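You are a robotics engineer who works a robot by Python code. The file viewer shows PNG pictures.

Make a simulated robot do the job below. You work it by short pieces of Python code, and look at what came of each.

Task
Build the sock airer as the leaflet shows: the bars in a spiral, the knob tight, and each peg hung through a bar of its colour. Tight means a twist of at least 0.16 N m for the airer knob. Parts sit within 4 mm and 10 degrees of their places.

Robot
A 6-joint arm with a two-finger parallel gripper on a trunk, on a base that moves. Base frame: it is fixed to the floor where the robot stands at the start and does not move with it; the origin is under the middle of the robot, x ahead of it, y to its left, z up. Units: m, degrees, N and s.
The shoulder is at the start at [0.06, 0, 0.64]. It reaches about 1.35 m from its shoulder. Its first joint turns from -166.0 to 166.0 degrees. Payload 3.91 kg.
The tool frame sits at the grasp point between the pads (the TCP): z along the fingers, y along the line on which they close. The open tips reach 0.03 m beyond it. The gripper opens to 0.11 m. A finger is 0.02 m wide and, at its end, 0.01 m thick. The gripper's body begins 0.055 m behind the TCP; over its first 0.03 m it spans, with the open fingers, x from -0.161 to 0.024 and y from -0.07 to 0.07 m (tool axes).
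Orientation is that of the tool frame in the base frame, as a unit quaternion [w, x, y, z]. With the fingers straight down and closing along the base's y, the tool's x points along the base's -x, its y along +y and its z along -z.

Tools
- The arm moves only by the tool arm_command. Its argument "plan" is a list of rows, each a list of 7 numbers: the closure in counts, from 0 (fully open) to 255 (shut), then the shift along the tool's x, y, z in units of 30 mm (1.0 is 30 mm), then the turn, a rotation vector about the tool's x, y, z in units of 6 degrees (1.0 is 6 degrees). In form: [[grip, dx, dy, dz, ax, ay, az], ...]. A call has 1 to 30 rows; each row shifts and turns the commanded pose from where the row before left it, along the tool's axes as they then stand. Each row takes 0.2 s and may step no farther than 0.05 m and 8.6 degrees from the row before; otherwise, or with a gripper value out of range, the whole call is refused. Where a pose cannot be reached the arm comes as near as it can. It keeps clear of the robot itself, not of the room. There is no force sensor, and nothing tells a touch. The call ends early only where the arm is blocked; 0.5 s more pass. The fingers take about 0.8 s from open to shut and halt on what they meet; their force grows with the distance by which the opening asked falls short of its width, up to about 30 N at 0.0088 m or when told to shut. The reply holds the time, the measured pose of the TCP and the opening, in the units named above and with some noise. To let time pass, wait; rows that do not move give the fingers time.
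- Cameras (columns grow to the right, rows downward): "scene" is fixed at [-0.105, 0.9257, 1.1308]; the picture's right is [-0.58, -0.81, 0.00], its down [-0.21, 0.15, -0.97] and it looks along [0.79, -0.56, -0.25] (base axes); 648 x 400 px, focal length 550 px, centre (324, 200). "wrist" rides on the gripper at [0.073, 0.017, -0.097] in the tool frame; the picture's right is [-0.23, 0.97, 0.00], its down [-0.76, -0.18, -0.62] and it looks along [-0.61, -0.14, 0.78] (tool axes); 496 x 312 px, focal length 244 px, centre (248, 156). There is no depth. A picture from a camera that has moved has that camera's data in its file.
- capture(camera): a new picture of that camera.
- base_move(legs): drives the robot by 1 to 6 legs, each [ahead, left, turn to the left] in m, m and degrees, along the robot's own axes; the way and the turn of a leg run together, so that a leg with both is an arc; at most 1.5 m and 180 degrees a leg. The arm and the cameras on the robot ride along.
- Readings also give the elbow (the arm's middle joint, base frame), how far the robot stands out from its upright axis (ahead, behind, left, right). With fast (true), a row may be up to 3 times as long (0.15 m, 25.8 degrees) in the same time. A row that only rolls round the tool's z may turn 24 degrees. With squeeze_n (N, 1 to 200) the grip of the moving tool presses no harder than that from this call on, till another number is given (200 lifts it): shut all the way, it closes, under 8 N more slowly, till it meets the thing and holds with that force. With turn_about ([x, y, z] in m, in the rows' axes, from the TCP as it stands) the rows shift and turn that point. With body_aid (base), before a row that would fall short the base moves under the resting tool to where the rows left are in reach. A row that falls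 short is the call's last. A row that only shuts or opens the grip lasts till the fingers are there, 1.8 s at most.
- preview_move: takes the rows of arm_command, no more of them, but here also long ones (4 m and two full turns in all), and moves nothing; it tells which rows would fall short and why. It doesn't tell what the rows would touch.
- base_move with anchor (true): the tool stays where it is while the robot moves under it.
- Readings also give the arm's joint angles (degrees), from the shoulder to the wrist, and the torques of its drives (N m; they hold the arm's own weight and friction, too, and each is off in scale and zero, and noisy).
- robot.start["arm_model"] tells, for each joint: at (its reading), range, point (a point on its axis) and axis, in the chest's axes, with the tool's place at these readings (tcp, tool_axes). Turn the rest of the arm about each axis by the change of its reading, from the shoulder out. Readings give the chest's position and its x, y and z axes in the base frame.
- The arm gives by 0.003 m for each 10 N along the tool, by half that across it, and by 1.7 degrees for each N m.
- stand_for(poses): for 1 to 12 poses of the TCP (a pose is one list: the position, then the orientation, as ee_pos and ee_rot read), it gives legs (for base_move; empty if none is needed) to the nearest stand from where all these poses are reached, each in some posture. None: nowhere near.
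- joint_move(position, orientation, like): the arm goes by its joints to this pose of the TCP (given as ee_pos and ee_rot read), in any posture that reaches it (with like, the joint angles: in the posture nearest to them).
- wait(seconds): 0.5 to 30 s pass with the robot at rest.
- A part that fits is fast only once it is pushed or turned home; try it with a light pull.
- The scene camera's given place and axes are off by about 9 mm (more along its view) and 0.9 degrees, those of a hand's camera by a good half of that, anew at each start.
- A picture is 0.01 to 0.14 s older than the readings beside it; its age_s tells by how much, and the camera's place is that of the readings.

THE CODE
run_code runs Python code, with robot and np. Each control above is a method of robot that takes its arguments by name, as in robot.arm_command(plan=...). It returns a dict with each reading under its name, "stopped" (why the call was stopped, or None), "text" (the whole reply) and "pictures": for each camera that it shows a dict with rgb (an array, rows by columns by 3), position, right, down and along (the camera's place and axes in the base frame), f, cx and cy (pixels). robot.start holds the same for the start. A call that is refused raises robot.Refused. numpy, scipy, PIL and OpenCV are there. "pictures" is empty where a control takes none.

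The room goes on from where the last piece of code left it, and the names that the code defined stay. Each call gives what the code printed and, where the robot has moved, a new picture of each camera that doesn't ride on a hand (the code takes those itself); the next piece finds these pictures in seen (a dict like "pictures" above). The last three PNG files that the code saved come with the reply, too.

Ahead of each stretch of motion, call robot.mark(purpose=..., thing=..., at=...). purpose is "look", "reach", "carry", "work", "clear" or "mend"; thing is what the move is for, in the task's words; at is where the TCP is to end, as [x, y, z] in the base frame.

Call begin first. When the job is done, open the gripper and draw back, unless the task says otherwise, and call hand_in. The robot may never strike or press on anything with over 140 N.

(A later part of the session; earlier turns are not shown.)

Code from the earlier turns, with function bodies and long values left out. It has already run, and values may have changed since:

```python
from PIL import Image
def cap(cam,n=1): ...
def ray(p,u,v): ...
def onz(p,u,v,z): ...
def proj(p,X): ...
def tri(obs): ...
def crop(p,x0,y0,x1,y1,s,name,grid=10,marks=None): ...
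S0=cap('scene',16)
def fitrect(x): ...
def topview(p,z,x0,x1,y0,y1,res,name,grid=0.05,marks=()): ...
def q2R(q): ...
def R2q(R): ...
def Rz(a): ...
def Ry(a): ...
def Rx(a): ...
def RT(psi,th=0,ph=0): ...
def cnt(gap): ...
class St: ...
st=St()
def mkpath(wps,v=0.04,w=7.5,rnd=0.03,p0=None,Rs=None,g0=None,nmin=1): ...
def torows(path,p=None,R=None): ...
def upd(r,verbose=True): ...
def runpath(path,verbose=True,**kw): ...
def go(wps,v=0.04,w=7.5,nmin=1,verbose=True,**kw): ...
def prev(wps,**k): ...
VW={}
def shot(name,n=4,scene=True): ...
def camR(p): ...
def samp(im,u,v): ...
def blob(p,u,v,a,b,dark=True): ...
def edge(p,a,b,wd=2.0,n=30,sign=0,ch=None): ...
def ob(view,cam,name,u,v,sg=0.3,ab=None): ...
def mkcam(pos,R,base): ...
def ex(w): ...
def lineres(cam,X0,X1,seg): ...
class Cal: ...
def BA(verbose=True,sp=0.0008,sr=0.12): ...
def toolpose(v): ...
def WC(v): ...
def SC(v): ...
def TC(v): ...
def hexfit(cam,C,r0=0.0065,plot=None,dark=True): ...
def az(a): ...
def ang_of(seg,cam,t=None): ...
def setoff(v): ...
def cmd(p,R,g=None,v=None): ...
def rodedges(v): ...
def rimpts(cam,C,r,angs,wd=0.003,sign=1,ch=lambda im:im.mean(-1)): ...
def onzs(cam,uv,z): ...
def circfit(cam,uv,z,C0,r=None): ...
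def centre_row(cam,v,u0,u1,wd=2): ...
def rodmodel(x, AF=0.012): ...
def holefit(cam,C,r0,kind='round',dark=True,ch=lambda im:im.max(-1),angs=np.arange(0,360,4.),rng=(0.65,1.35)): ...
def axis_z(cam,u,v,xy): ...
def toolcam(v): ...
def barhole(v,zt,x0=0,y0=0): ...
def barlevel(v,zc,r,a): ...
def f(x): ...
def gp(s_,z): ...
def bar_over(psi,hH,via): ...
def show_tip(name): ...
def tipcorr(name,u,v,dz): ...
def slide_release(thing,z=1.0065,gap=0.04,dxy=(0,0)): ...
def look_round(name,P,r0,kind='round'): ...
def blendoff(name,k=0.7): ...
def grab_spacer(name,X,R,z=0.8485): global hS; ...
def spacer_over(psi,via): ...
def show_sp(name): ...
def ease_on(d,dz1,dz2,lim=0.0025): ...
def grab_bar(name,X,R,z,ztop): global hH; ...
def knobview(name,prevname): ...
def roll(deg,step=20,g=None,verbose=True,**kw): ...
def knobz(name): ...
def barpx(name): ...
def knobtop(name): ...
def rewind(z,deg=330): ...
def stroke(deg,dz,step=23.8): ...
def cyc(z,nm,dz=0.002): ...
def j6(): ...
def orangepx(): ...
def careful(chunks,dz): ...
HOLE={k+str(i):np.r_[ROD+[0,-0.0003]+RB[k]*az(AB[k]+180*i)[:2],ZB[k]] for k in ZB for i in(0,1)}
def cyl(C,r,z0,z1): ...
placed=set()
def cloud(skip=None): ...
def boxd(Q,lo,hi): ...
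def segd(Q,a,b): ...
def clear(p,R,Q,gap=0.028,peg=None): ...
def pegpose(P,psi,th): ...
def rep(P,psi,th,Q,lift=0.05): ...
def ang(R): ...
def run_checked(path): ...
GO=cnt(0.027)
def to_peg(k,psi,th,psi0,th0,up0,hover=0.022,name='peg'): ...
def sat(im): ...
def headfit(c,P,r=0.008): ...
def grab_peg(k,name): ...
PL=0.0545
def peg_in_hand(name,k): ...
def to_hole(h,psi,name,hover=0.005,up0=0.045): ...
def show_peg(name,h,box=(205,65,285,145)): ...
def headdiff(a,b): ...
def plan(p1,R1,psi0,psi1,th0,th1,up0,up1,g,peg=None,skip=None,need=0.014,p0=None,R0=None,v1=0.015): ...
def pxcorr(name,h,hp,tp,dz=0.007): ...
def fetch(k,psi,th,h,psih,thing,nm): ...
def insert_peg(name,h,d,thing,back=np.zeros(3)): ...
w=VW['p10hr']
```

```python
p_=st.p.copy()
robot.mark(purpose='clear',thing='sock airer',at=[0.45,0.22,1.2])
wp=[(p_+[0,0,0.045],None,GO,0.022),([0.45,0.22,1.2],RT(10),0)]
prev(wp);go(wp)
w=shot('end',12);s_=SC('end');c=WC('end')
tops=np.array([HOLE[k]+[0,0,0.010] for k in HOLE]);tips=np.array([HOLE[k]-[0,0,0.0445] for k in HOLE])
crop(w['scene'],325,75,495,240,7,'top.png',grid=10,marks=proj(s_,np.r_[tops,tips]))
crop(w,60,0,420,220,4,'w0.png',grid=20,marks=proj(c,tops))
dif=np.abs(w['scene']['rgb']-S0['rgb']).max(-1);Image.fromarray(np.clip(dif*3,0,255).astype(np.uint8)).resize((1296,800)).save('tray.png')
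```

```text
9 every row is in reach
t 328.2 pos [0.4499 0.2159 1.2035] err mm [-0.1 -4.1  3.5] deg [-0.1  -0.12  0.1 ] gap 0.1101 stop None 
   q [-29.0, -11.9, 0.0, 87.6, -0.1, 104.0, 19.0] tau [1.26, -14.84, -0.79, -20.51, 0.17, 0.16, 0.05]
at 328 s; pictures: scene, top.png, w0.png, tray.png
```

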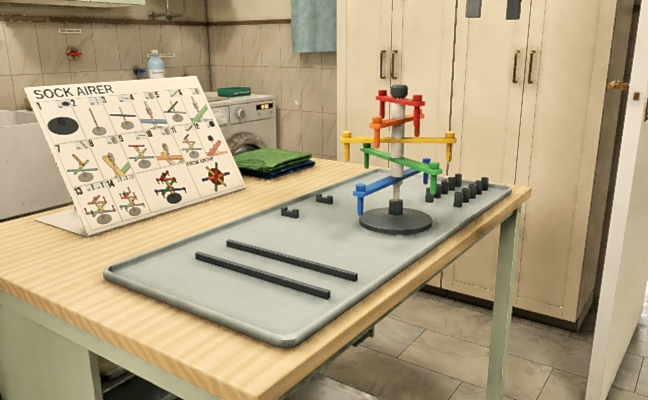

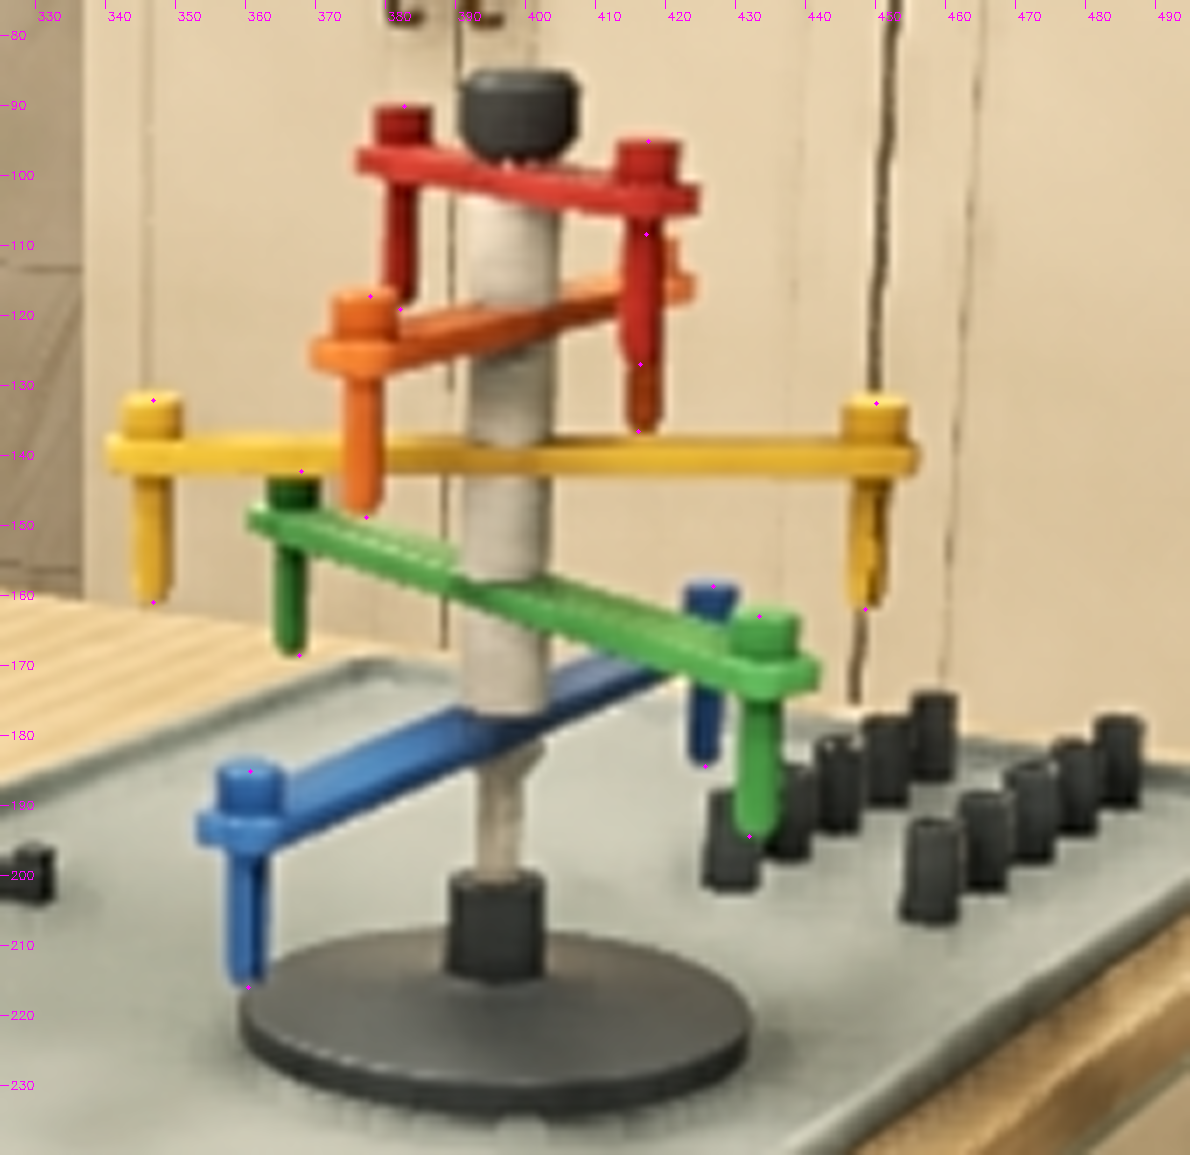

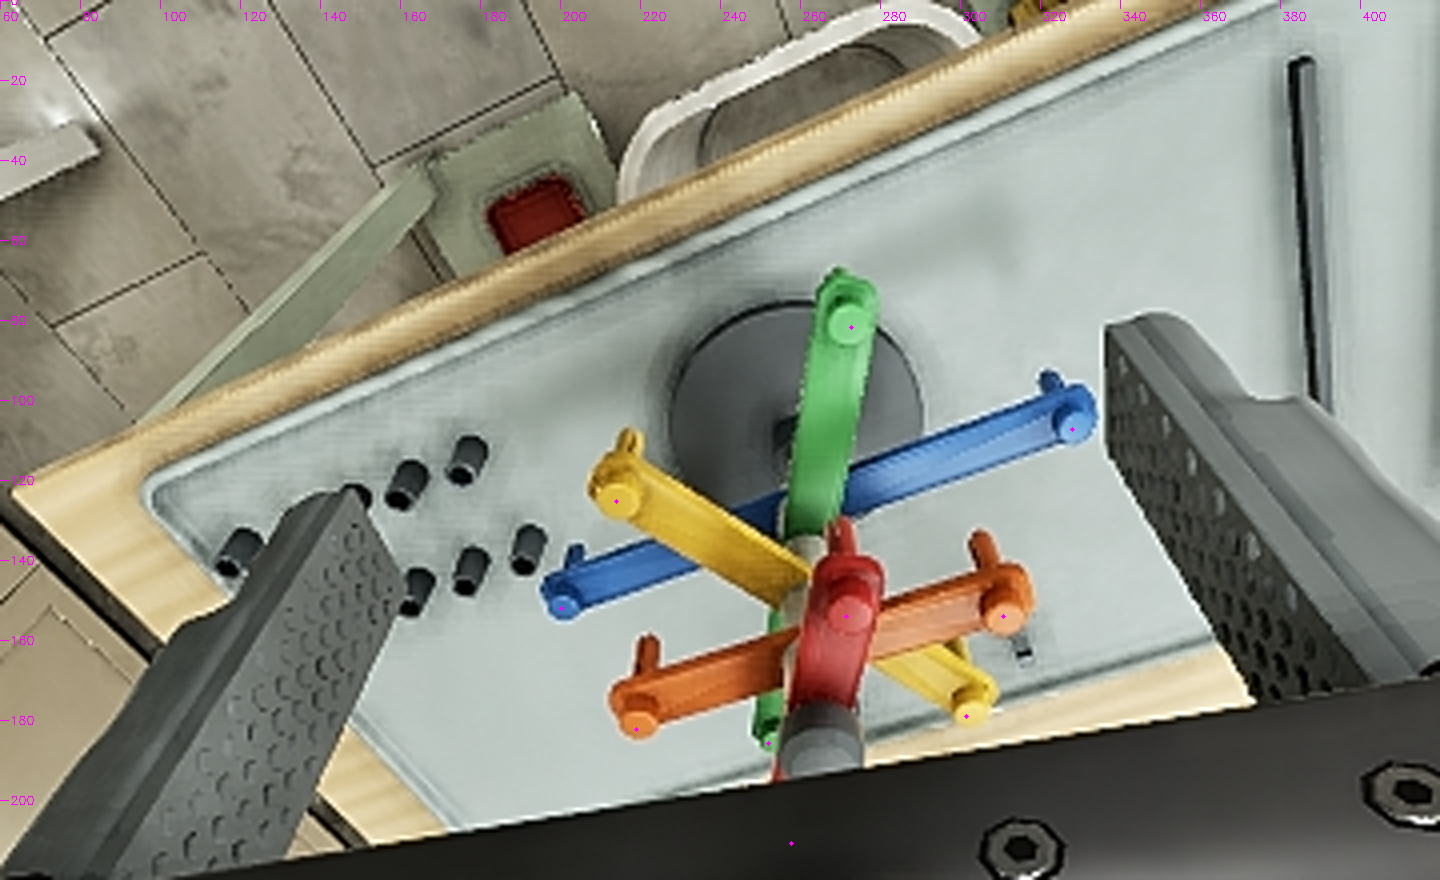

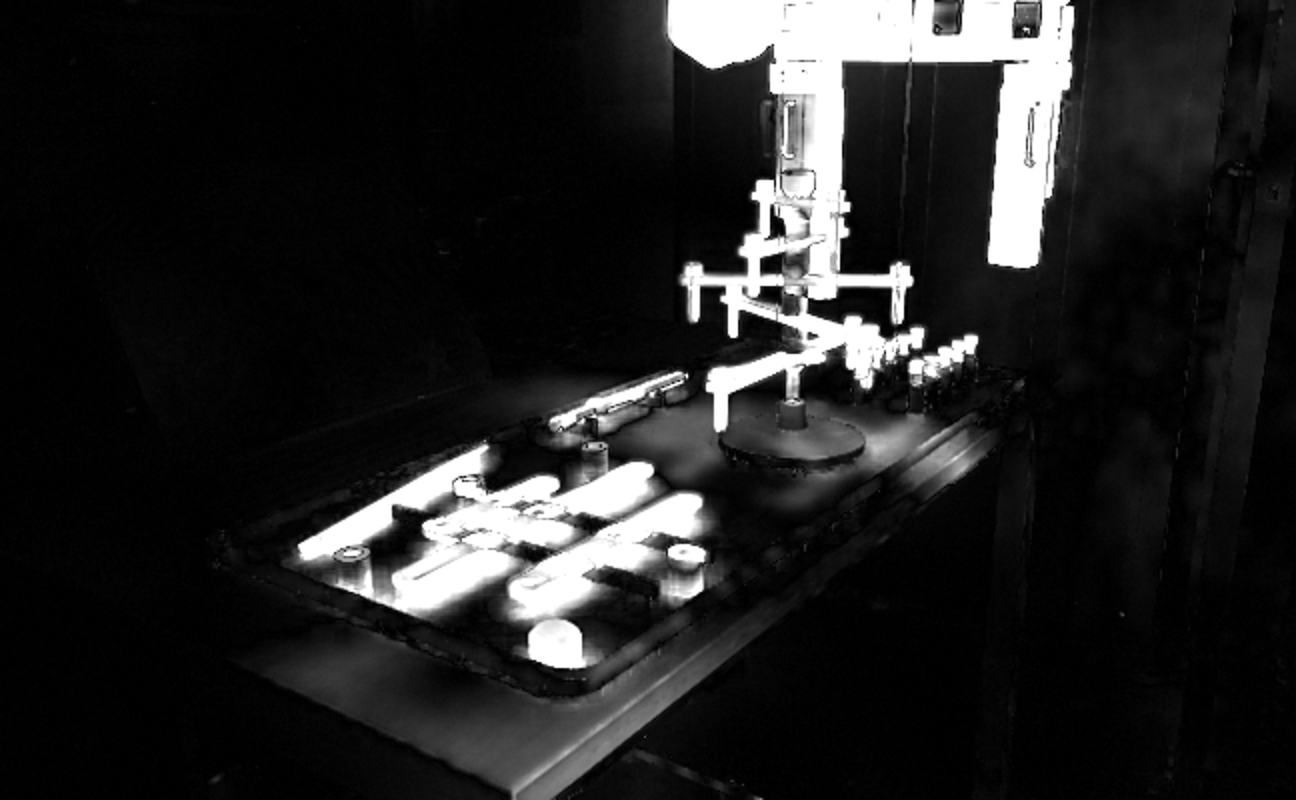

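```python
from PIL import Image
r1 = robot.capture(camera="scene")
r2 = robot.capture(camera="wrist")
a = r1["pictures"]["scene"]["rgb"]; b = r2["pictures"]["wrist"]["rgb"]
Image.fromarray(np.asarray(a).astype(np.uint8)).resize((1296,800), Image.LANCZOS).save("final_scene.png")
Image.fromarray(np.asarray(b).astype(np.uint8)).resize((992,624), Image.LANCZOS).save("final_wrist.png")
print(r2["text"][:900])
```

```text
taken
at 328 s; pictures: final_scene.png, final_wrist.png
```

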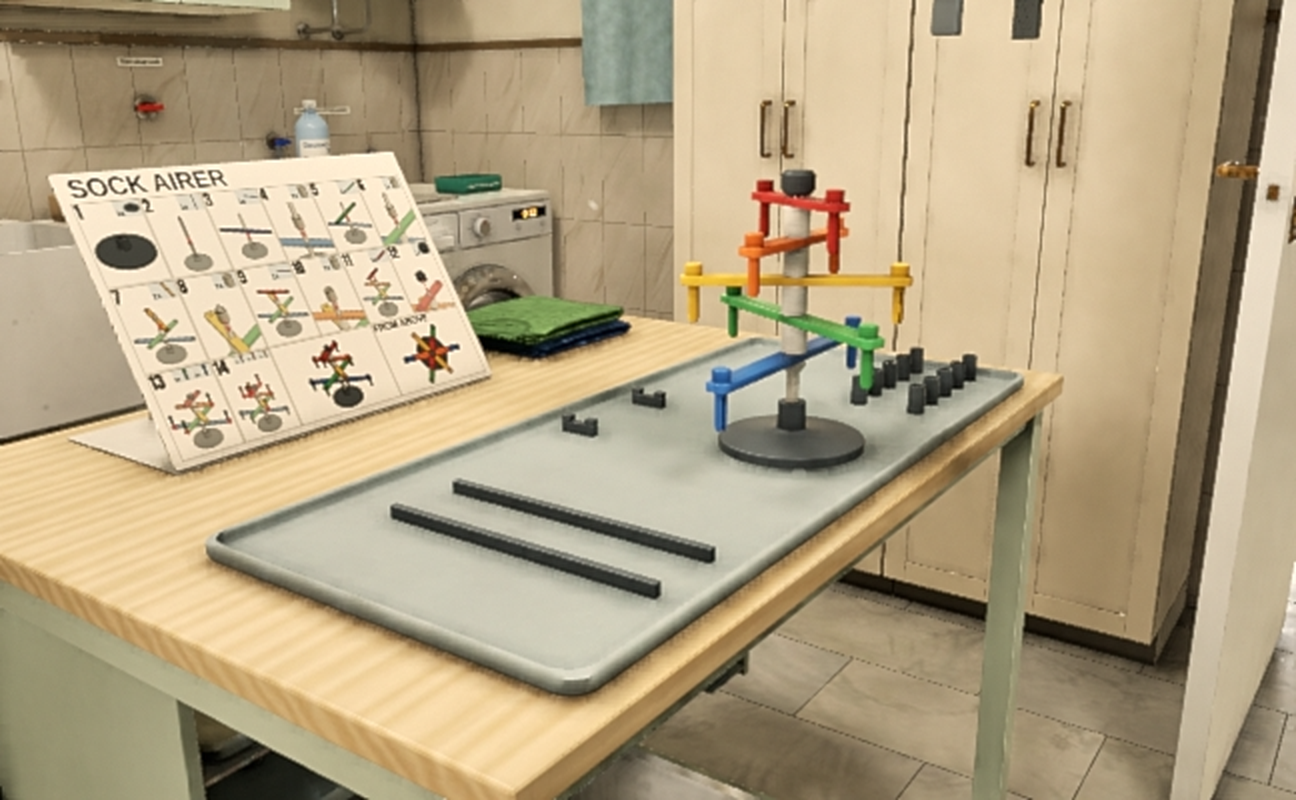

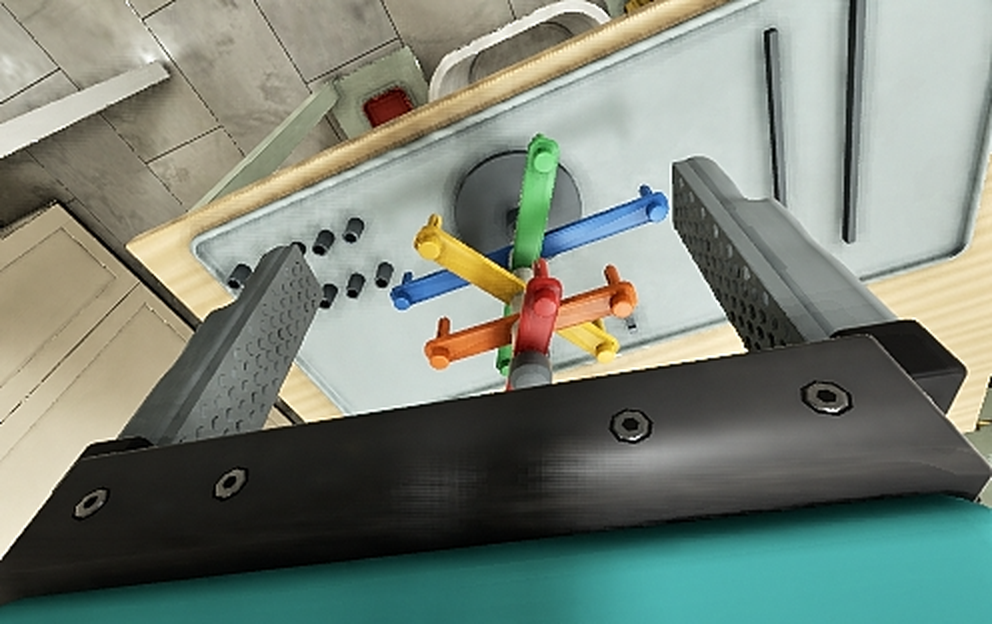

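Request:
hand_in()

```text
Handed in.
```

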